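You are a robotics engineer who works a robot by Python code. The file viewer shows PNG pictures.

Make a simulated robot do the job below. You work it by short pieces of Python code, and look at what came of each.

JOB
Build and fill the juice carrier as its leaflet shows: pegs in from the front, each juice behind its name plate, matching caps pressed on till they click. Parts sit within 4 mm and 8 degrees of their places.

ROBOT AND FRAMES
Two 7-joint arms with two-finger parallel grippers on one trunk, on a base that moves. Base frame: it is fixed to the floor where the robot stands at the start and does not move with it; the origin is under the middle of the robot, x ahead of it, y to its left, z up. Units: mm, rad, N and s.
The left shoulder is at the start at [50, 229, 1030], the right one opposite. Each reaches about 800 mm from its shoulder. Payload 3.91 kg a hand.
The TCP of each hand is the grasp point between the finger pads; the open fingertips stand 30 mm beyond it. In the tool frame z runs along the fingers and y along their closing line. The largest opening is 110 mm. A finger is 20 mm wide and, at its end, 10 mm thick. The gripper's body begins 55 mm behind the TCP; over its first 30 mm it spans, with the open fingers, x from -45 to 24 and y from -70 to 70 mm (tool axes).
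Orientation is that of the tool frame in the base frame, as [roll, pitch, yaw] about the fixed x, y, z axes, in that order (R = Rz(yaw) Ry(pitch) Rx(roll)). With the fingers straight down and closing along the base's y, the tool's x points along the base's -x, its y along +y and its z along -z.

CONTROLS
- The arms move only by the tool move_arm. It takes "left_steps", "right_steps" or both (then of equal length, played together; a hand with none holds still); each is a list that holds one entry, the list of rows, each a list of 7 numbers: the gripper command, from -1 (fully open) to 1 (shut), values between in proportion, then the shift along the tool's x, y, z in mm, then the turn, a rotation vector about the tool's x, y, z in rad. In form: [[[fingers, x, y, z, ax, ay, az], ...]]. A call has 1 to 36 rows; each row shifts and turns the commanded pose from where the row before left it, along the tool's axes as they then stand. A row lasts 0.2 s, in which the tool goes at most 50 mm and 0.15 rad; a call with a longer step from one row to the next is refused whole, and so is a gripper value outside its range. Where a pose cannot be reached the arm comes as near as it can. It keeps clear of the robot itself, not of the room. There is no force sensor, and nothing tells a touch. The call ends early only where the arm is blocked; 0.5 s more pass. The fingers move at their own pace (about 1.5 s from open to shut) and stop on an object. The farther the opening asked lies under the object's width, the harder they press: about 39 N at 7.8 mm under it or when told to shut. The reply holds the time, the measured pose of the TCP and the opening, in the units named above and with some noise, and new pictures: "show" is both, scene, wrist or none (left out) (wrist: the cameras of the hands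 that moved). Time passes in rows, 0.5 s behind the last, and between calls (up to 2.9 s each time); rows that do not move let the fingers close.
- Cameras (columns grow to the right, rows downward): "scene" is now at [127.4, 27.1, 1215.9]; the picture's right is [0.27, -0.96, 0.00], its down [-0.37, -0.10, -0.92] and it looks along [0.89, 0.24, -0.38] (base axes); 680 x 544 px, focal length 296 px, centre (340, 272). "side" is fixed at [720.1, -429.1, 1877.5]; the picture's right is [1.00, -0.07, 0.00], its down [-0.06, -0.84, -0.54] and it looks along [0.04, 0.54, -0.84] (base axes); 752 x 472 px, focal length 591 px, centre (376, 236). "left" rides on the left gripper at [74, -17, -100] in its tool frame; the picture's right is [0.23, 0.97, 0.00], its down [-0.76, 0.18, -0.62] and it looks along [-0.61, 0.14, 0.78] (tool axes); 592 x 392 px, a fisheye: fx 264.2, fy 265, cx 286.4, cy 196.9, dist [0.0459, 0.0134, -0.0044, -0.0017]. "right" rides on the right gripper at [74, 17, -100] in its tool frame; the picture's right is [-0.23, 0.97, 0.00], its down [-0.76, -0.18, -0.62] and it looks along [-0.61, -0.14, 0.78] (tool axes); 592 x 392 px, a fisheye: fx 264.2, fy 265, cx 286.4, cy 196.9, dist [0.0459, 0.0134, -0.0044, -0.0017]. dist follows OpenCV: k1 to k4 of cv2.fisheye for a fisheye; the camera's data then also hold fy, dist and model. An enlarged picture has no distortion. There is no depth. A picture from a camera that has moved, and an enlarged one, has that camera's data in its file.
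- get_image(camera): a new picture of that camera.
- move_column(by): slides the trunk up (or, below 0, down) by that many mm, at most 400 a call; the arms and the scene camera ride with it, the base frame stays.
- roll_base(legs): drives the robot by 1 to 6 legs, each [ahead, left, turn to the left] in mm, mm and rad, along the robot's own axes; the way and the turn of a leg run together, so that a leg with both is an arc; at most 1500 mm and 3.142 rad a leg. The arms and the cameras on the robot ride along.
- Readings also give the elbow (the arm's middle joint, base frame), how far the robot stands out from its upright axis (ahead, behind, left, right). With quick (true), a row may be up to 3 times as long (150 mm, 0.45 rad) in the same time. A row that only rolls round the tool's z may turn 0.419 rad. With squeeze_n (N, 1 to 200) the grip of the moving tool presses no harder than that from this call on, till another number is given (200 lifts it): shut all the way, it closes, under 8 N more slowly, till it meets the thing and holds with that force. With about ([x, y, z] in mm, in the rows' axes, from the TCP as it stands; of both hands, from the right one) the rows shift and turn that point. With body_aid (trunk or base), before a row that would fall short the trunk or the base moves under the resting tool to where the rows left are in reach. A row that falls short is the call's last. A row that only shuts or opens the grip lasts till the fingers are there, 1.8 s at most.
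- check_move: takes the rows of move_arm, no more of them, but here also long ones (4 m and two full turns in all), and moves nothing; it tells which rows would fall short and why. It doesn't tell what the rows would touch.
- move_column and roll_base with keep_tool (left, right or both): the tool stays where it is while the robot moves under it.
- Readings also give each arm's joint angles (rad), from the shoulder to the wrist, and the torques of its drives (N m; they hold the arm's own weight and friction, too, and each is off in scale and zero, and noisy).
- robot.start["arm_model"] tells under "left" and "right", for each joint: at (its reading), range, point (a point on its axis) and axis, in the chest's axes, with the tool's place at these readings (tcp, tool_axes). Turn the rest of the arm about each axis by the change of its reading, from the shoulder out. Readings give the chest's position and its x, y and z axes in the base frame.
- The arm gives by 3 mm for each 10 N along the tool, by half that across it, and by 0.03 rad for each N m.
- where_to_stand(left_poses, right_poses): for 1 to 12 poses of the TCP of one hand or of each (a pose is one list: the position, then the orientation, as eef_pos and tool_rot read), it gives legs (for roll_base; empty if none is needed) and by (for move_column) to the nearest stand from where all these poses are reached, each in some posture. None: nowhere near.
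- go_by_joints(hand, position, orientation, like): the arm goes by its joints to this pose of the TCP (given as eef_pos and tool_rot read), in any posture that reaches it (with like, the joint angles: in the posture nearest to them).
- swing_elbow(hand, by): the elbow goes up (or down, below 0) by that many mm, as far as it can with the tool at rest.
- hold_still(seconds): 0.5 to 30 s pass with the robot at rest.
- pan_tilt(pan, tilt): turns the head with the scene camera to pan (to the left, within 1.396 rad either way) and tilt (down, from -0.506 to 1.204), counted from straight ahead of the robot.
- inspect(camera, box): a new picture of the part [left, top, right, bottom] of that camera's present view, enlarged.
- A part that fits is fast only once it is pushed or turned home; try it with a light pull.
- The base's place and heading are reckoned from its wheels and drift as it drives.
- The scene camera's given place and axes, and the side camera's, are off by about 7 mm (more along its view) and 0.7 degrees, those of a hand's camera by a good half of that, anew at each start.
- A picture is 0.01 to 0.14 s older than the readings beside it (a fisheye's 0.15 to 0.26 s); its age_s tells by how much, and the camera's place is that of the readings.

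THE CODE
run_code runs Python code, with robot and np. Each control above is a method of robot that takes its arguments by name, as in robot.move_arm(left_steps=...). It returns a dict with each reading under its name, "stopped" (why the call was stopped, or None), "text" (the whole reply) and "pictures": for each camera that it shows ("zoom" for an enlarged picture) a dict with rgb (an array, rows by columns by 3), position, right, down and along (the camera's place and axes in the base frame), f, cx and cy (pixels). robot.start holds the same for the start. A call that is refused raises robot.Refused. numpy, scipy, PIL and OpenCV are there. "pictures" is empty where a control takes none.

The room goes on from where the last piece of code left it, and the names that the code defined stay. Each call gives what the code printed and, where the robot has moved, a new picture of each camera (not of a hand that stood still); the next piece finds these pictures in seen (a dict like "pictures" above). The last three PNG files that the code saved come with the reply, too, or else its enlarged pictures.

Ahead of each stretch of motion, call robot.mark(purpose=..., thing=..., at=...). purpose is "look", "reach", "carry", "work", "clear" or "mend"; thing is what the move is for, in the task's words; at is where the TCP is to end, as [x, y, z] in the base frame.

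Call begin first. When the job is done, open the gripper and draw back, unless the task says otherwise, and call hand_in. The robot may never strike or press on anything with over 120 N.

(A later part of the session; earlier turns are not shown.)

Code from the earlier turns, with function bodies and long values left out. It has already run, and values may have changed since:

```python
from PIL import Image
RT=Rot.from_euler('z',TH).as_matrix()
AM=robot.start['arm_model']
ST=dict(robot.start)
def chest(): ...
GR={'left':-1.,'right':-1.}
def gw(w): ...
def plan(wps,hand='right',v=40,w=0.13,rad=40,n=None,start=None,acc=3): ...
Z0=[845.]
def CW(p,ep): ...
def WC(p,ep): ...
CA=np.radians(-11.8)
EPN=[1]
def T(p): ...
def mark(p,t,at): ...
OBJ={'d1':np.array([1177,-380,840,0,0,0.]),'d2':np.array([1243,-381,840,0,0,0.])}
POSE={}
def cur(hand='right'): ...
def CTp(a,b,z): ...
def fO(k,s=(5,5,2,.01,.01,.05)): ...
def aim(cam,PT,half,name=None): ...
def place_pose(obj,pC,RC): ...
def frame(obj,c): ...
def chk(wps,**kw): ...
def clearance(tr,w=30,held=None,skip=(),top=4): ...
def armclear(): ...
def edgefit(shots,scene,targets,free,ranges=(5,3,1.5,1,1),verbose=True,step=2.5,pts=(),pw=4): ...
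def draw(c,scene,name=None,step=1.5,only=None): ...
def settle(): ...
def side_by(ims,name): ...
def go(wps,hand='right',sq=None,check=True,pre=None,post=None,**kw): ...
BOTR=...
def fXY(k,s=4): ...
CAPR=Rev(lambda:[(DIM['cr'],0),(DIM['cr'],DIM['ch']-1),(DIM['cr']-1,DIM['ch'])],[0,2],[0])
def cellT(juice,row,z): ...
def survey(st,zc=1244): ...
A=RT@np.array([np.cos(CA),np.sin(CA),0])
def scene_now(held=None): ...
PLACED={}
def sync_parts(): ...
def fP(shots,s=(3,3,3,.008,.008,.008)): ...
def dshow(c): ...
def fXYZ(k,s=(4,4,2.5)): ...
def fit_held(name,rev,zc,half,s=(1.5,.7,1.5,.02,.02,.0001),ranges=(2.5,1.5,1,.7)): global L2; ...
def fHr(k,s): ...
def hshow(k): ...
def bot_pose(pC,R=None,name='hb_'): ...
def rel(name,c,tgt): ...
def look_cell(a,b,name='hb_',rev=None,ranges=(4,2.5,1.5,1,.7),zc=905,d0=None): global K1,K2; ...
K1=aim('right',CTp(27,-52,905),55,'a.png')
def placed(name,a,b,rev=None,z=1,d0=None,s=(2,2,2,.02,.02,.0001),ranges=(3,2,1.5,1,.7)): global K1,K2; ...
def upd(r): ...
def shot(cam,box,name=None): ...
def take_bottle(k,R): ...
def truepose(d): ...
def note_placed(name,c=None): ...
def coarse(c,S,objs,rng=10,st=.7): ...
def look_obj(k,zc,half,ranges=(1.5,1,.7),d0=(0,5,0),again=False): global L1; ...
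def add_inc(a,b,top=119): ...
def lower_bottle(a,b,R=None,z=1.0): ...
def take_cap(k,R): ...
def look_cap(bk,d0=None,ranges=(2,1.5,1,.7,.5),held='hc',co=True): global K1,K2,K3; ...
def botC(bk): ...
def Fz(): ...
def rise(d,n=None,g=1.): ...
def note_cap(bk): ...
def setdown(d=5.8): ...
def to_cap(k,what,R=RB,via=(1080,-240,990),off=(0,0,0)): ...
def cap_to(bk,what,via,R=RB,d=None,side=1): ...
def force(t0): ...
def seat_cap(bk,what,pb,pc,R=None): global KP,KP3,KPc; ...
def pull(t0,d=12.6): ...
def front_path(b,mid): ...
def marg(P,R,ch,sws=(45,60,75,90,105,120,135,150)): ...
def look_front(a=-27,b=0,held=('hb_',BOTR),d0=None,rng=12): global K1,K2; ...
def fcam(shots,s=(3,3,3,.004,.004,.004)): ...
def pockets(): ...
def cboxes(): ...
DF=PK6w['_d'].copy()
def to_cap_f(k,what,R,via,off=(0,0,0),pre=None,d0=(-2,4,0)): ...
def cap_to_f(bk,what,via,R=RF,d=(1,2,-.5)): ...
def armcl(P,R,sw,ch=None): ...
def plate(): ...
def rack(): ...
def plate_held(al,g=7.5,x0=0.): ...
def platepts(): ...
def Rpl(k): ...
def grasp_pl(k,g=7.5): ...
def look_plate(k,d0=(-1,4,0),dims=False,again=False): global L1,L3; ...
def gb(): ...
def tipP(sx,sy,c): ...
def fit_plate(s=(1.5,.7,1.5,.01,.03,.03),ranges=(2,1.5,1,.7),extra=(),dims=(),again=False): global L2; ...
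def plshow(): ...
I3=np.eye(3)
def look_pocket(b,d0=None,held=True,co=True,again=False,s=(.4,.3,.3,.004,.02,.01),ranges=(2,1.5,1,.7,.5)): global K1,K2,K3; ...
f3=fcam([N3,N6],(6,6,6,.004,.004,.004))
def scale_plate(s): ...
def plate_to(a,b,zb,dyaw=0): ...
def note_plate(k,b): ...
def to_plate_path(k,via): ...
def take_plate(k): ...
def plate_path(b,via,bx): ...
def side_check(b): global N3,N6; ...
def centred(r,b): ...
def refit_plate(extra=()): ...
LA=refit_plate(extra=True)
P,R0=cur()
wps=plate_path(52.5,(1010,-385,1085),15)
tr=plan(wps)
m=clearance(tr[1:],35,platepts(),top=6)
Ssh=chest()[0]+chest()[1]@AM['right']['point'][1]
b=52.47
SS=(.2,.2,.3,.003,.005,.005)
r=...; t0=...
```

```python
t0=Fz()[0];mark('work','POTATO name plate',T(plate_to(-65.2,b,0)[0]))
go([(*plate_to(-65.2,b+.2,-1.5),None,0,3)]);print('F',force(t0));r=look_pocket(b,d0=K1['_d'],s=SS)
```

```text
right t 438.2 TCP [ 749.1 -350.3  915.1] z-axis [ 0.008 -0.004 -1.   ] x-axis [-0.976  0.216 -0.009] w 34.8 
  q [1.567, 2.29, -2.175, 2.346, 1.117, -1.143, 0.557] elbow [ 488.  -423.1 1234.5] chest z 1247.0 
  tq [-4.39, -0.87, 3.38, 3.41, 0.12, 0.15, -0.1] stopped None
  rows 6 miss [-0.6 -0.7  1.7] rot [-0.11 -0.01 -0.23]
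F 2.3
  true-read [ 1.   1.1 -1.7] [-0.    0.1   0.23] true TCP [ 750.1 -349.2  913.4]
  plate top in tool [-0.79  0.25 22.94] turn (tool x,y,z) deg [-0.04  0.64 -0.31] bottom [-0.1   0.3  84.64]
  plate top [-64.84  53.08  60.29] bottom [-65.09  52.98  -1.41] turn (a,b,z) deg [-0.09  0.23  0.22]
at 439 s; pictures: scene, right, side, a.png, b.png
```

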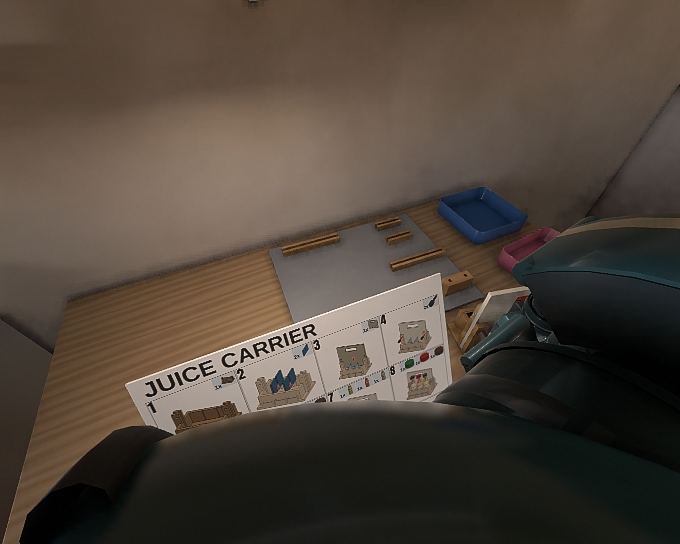

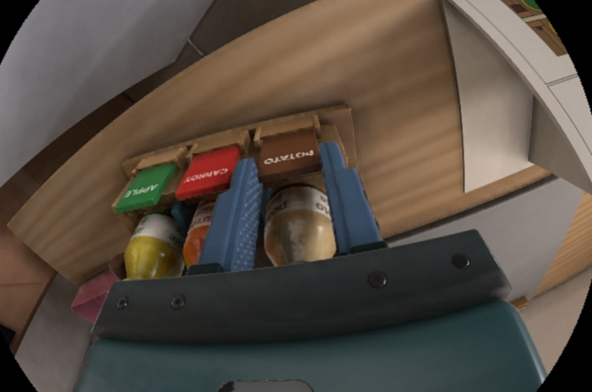

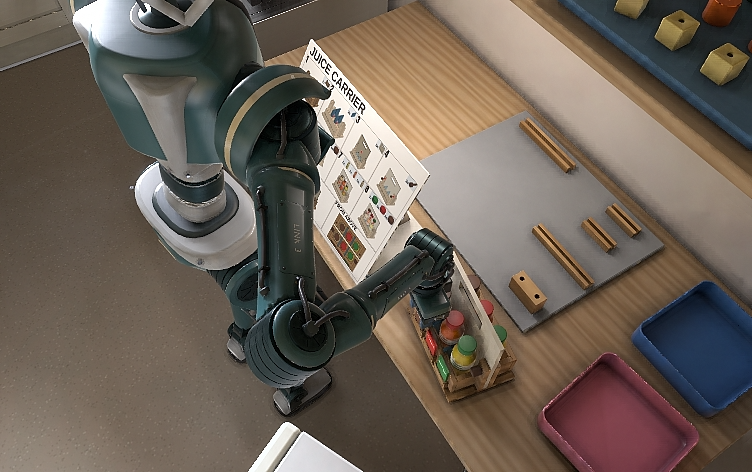

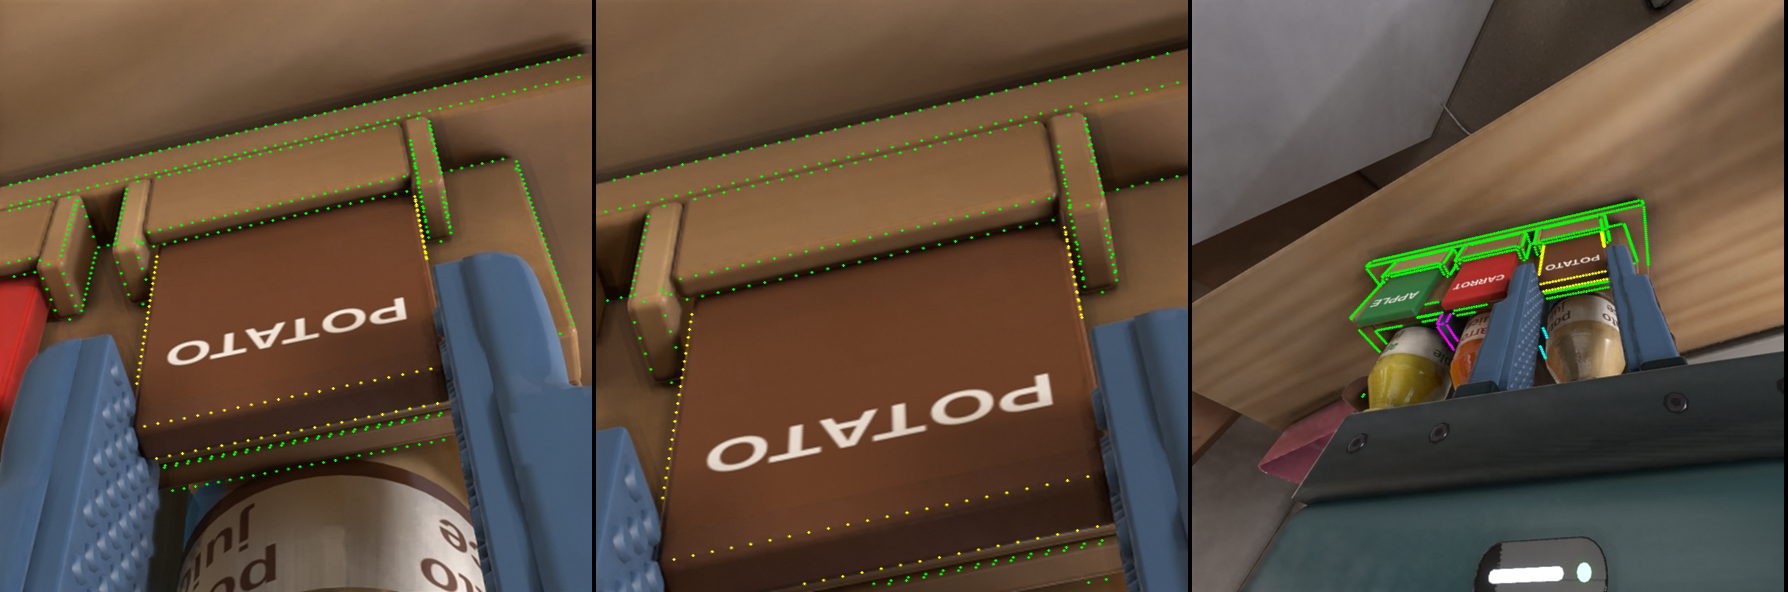

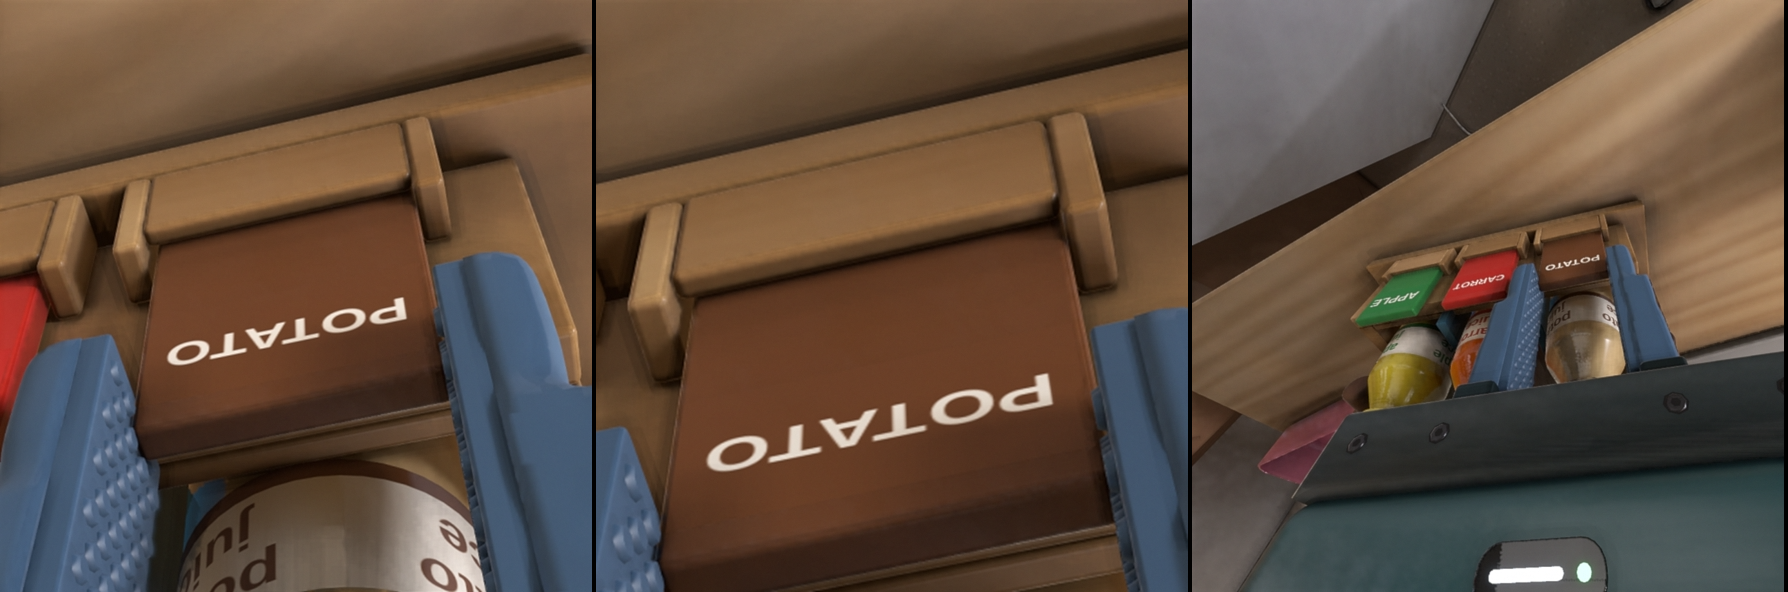

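```python
note_plate('lP',52.47);Ptrue=POSE['right'];P,R0=Ptrue
Pe=CW(np.array([-85,-15,295.]),EPN[0])
mark('clear','POTATO name plate',T(Pe))
wps=[(P+[0,0,24]-A,R0,None,5,16),(CW(np.array([-74,42,175.]),EPN[0]),R0,gw(60),40),(Pe,R0,-1.,0)]
GRk=GR['right'];GR['right']=gw(40);c=chk(wps);tr=plan(wps);print(c);m=clearance(tr[2:4],60,top=3);m2=clearance(tr[4:],110,top=3);GR['right']=GRk;POSE['right']=Ptrue
if 'every row is in reach' in c and min(m,m2)>5:
    upd(robot.move_arm(right_steps=[[[gw(40),0,0,0,0,0,0]]]));GR['right']=gw(40);cur();POSE['right']=(P-[0,0,.8],R0);print(ST['right_gripper_width'])
    if ST['right_gripper_width']>38.5: go(wps);armclear()
settle();F1=aim('right',CTp(-25,0,900),125);F2=aim('side',CTp(-10,0,900),175)
side_by([F1['rgb'],F2['rgb']],'a.png')
```

```text
every row is in reach
  clear 2 [(('tip-', 'carrier'), 10, 0), (('fing-', 'carrier'), 14, 0), (('tip+', 'carrier'), 16, 0)]
  clear 5 [(('tip-', 'carrier'), 47, 0), (('tip+', 'carrier'), 50, 0), (('fing+', 'carrier'), 60, 0)]
39.8
right t 441.5 TCP [ 718.  -414.1 1126.5] z-axis [ 0.011 -0.002 -1.   ] x-axis [-0.976  0.216 -0.011] w 109.7 
  q [1.496, 2.562, -1.288, 2.292, 1.778, -1.698, 0.152] elbow [ 420.1 -374.7 1270.8] chest z 1247.5 
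  tq [-6.92, -0.06, 4.57, -0.01, -0.06, -0.09, -0.06] stopped None
  rows 9 miss [ 0.9 -2.5  1.3] rot [ 0.09 -0.25 -0.2 ]
  forearm [('shelf', 144), ('board', 269)]  upper [('leaflet5', 193), ('leaflet4', 207)]
at 442 s; pictures: scene, right, side, a.png
```

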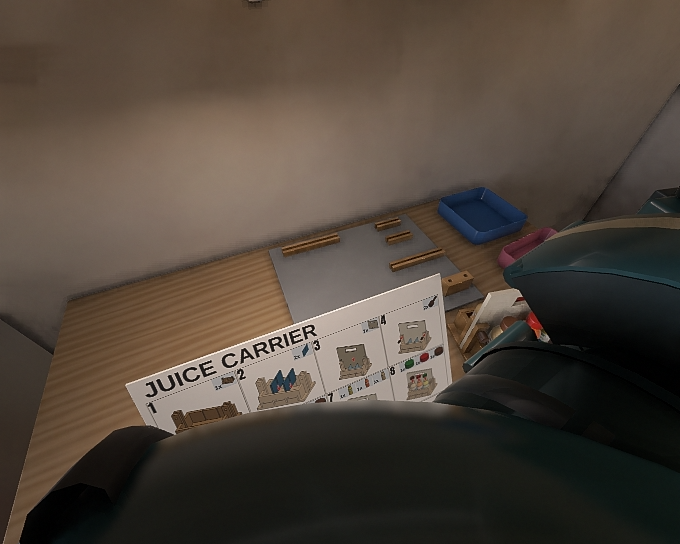

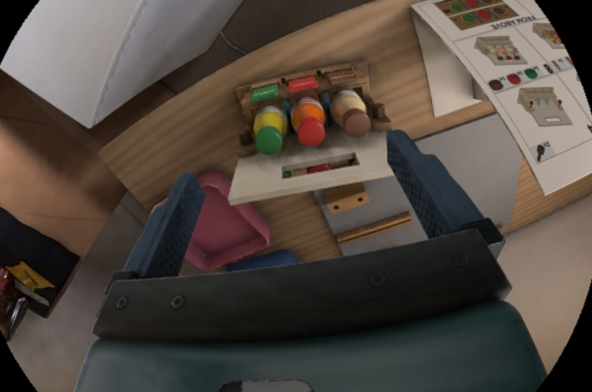

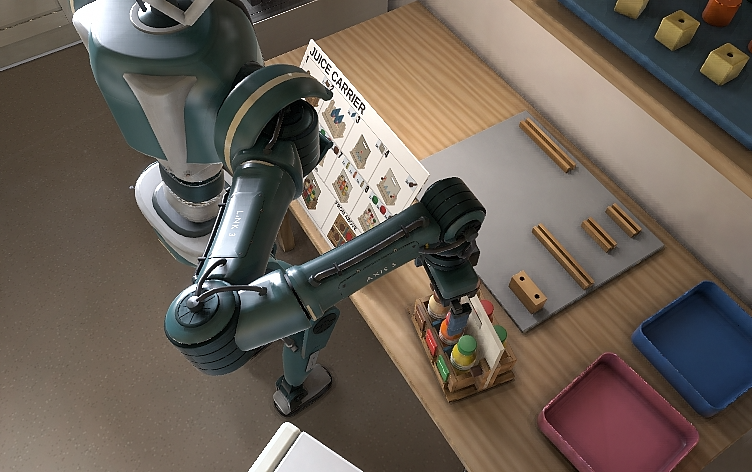

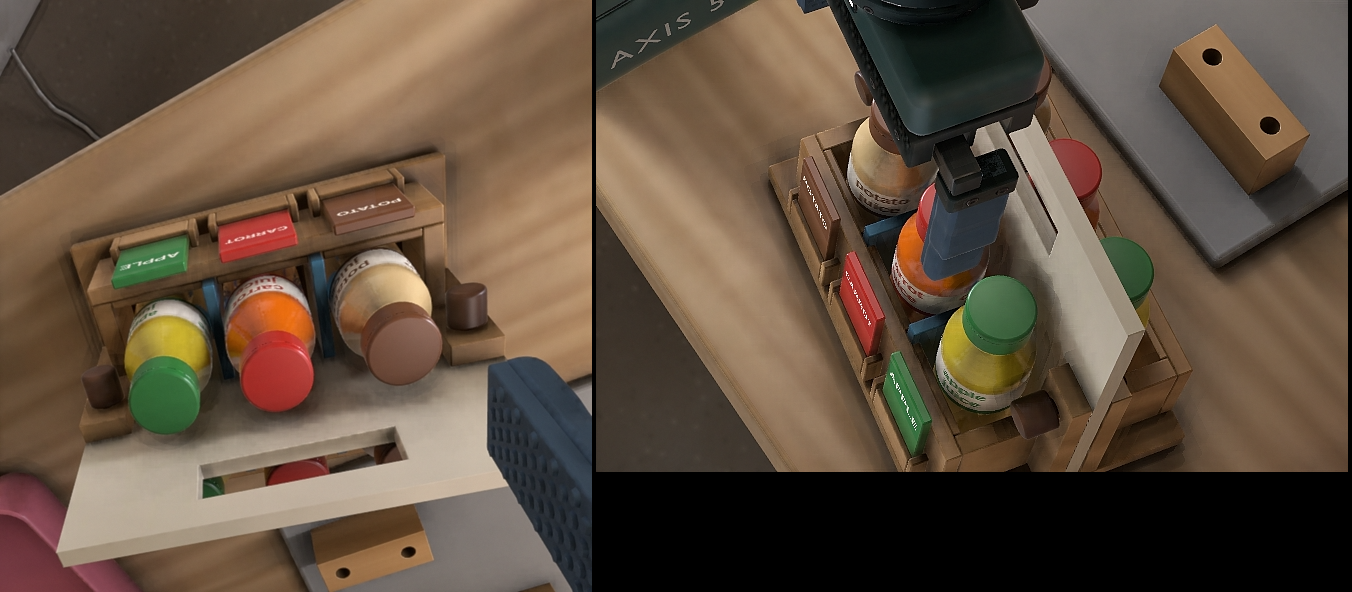

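```python
F3=aim('right',CTp(-45,50,890),60);F4=aim('right',CTp(-45,-50,890),60);F5=aim('side',CTp(-30,-40,890),95);F6=aim('side',CTp(0,20,910),110)
for k,bb in (('lCi',0),('lAi',-52.47),('lPi',52.47)): OBJ[k]=np.r_[CTp(-65.2,bb,Z0[0]+62),0,0,CA]
S=scene_now();hs=[F1,F3,F4];ss=[F2,F5,F6];g=fP(hs+ss,(4,4,4,.004,.004,.006));g[1](DF.copy())
s_=coarse(F1,S,['C','D1','D2','BD'],8,.7);g[1](F1['_d']-np.r_[RT@s_,0,0,0])
f=fcam(ss,(3,3,3,.003,.003,.003));f[1](f3[0]().copy())
edgefit(hs+ss,S,['C'],[g,f],ranges=(2,1.5,1),step=3,verbose=False)
bots=[k for k in PLACED if PLACED[k] is BOTR];caps=[k for k in PLACED if PLACED[k] is CAPR];pls=['lPi','lCi','lAi']
fr=[fXY(k,1.5) for k in bots if k[-1]=='F']+[fXYZ(k,(1.5,1.5,1)) for k in caps]+[fO(k,(1,1,1.5,.01,.02,.02)) for k in pls]+[fO(k,(1,1,1,.005,.005,.005)) for k in('D1','D2','BD')]
edgefit(hs+ss,S,[k for k in bots if k[-1]=='F']+caps+pls+['D1','D2','BD'],fr,ranges=(1.5,1,.7),step=3,verbose=False)
for k in [k for k in bots if k[-1]=='F']+caps+pls+['D1','D2','BD']:
    R_,t=frame(k,F1);Rc,tc=frame('C',F1);print(k,np.round((t-tc)@Rc,1),'lean',round(float(np.degrees(np.arccos(min(1,R_[2,2])))),1))
side_by([draw(F1,S),draw(F6,S)],'a.png');side_by([F3['rgb'],F4['rgb'],F5['rgb']],'b.png')
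LF=shot('right',[405,0,592,187]);Image.fromarray(LF['rgb'][::-1,::-1]).save('c.png')
```

```text
potatoF [-29.2  51.2   1.8] lean 0.0
carrotF [-29.   -2.1   1.8] lean 0.0
appleF [-28.9 -52.    1.8] lean 0.0
appleRc [ 27.5 -52.7 106.6] lean 0.0
carrotRc [ 27.8  -1.2 106.6] lean 0.0
potatoRc [ 28.3  52.8 106.8] lean 0.0
appleFc [-28.5 -51.8 106.8] lean 0.0
carrotFc [-28.5  -1.7 106.6] lean 0.0
potatoFc [-28.3  51.9 105.6] lean 0.0
lPi [-65.2  53.   62.2] lean 0.3
lCi [-65.5  -0.   61.4] lean 0.1
lAi [-65.3 -52.5  61.3] lean 0.0
D1 [ -0.3 -26.4  -0. ] lean 0.1
D2 [-0.2 25.7 -0. ] lean 0.1
BD [ 0.1 -0.   0.8] lean 0.2
at 442 s; pictures: a.png, b.png, c.png
```

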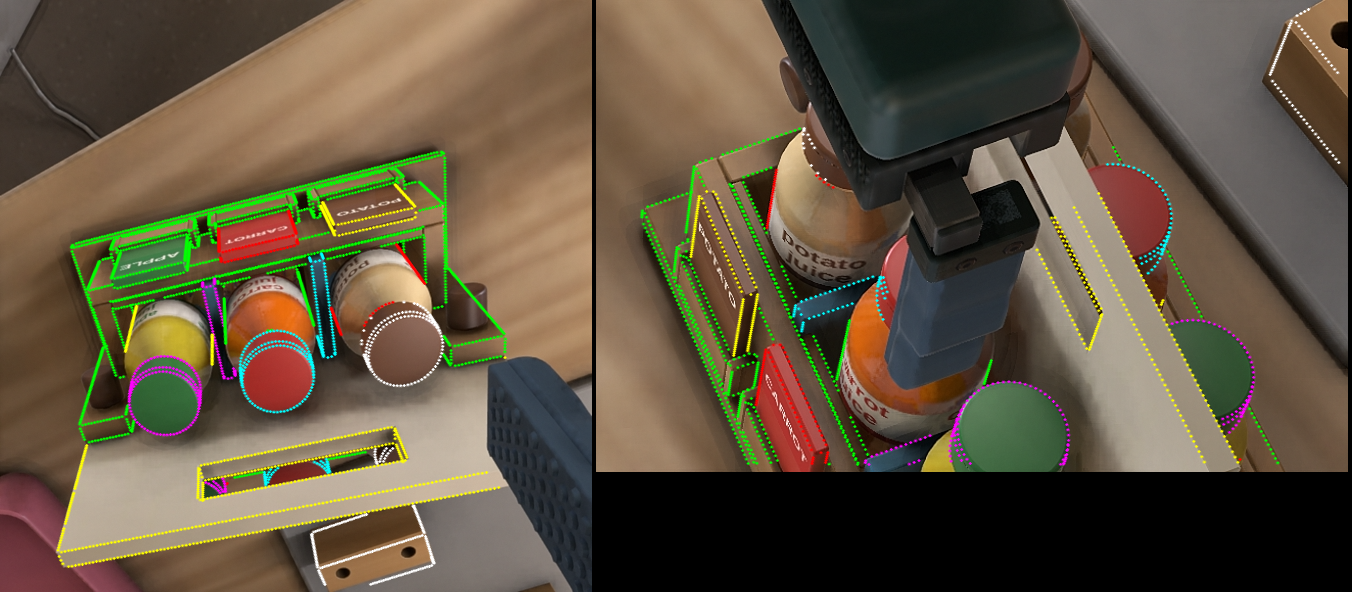

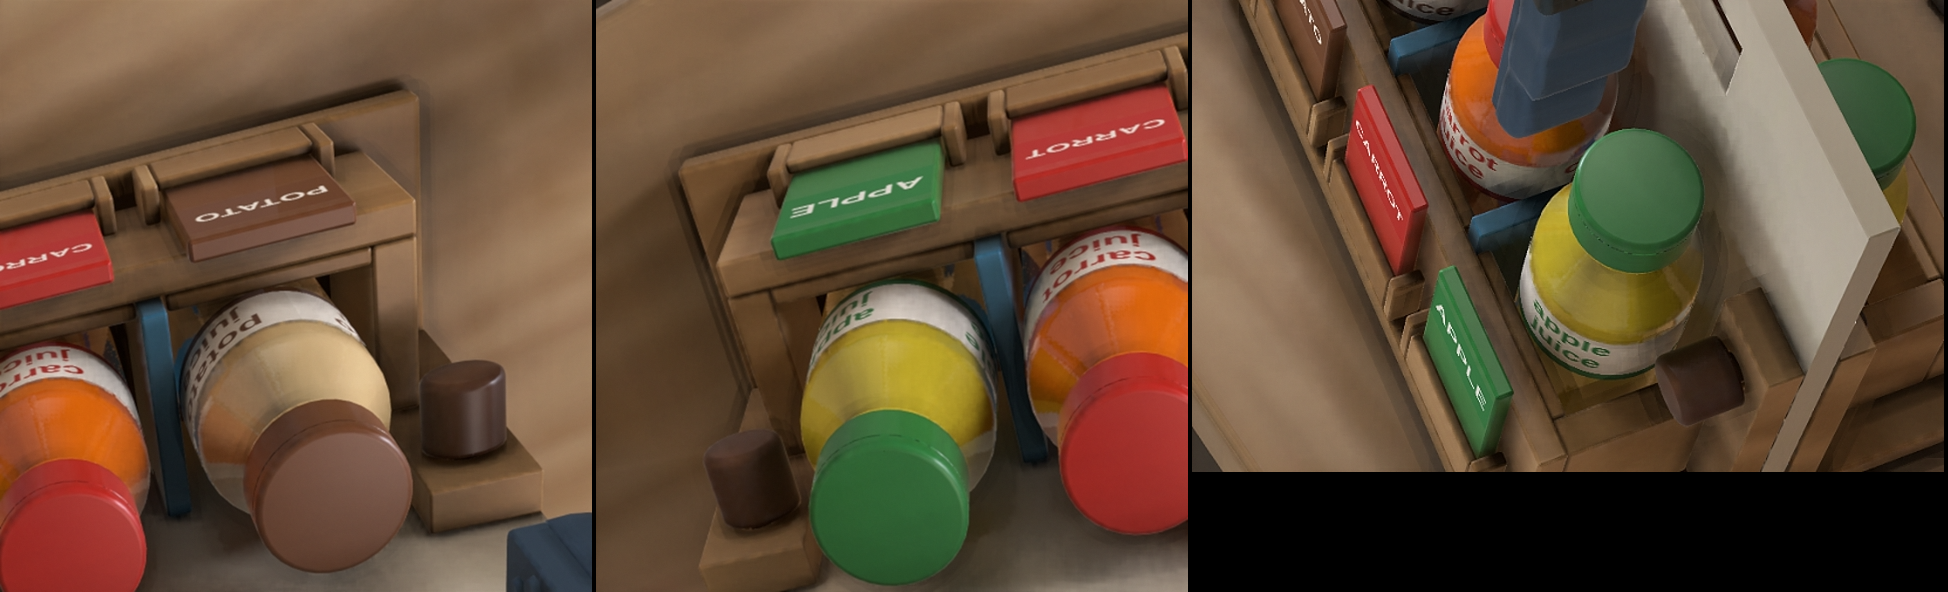

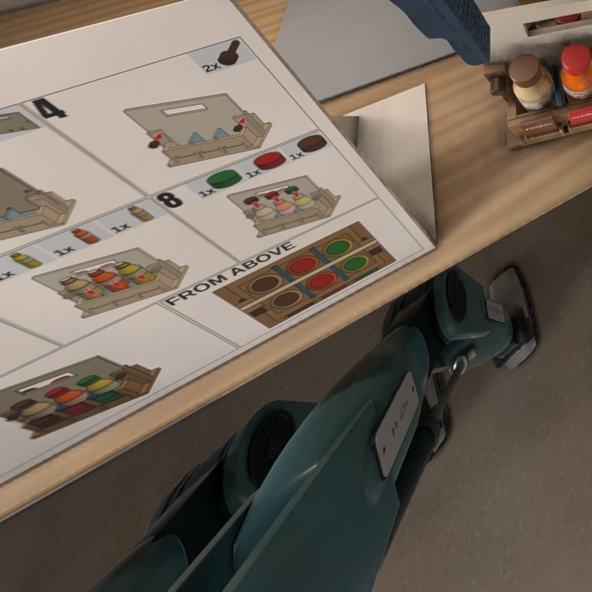

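Request:
hand_in()

```text
Handed in.
```

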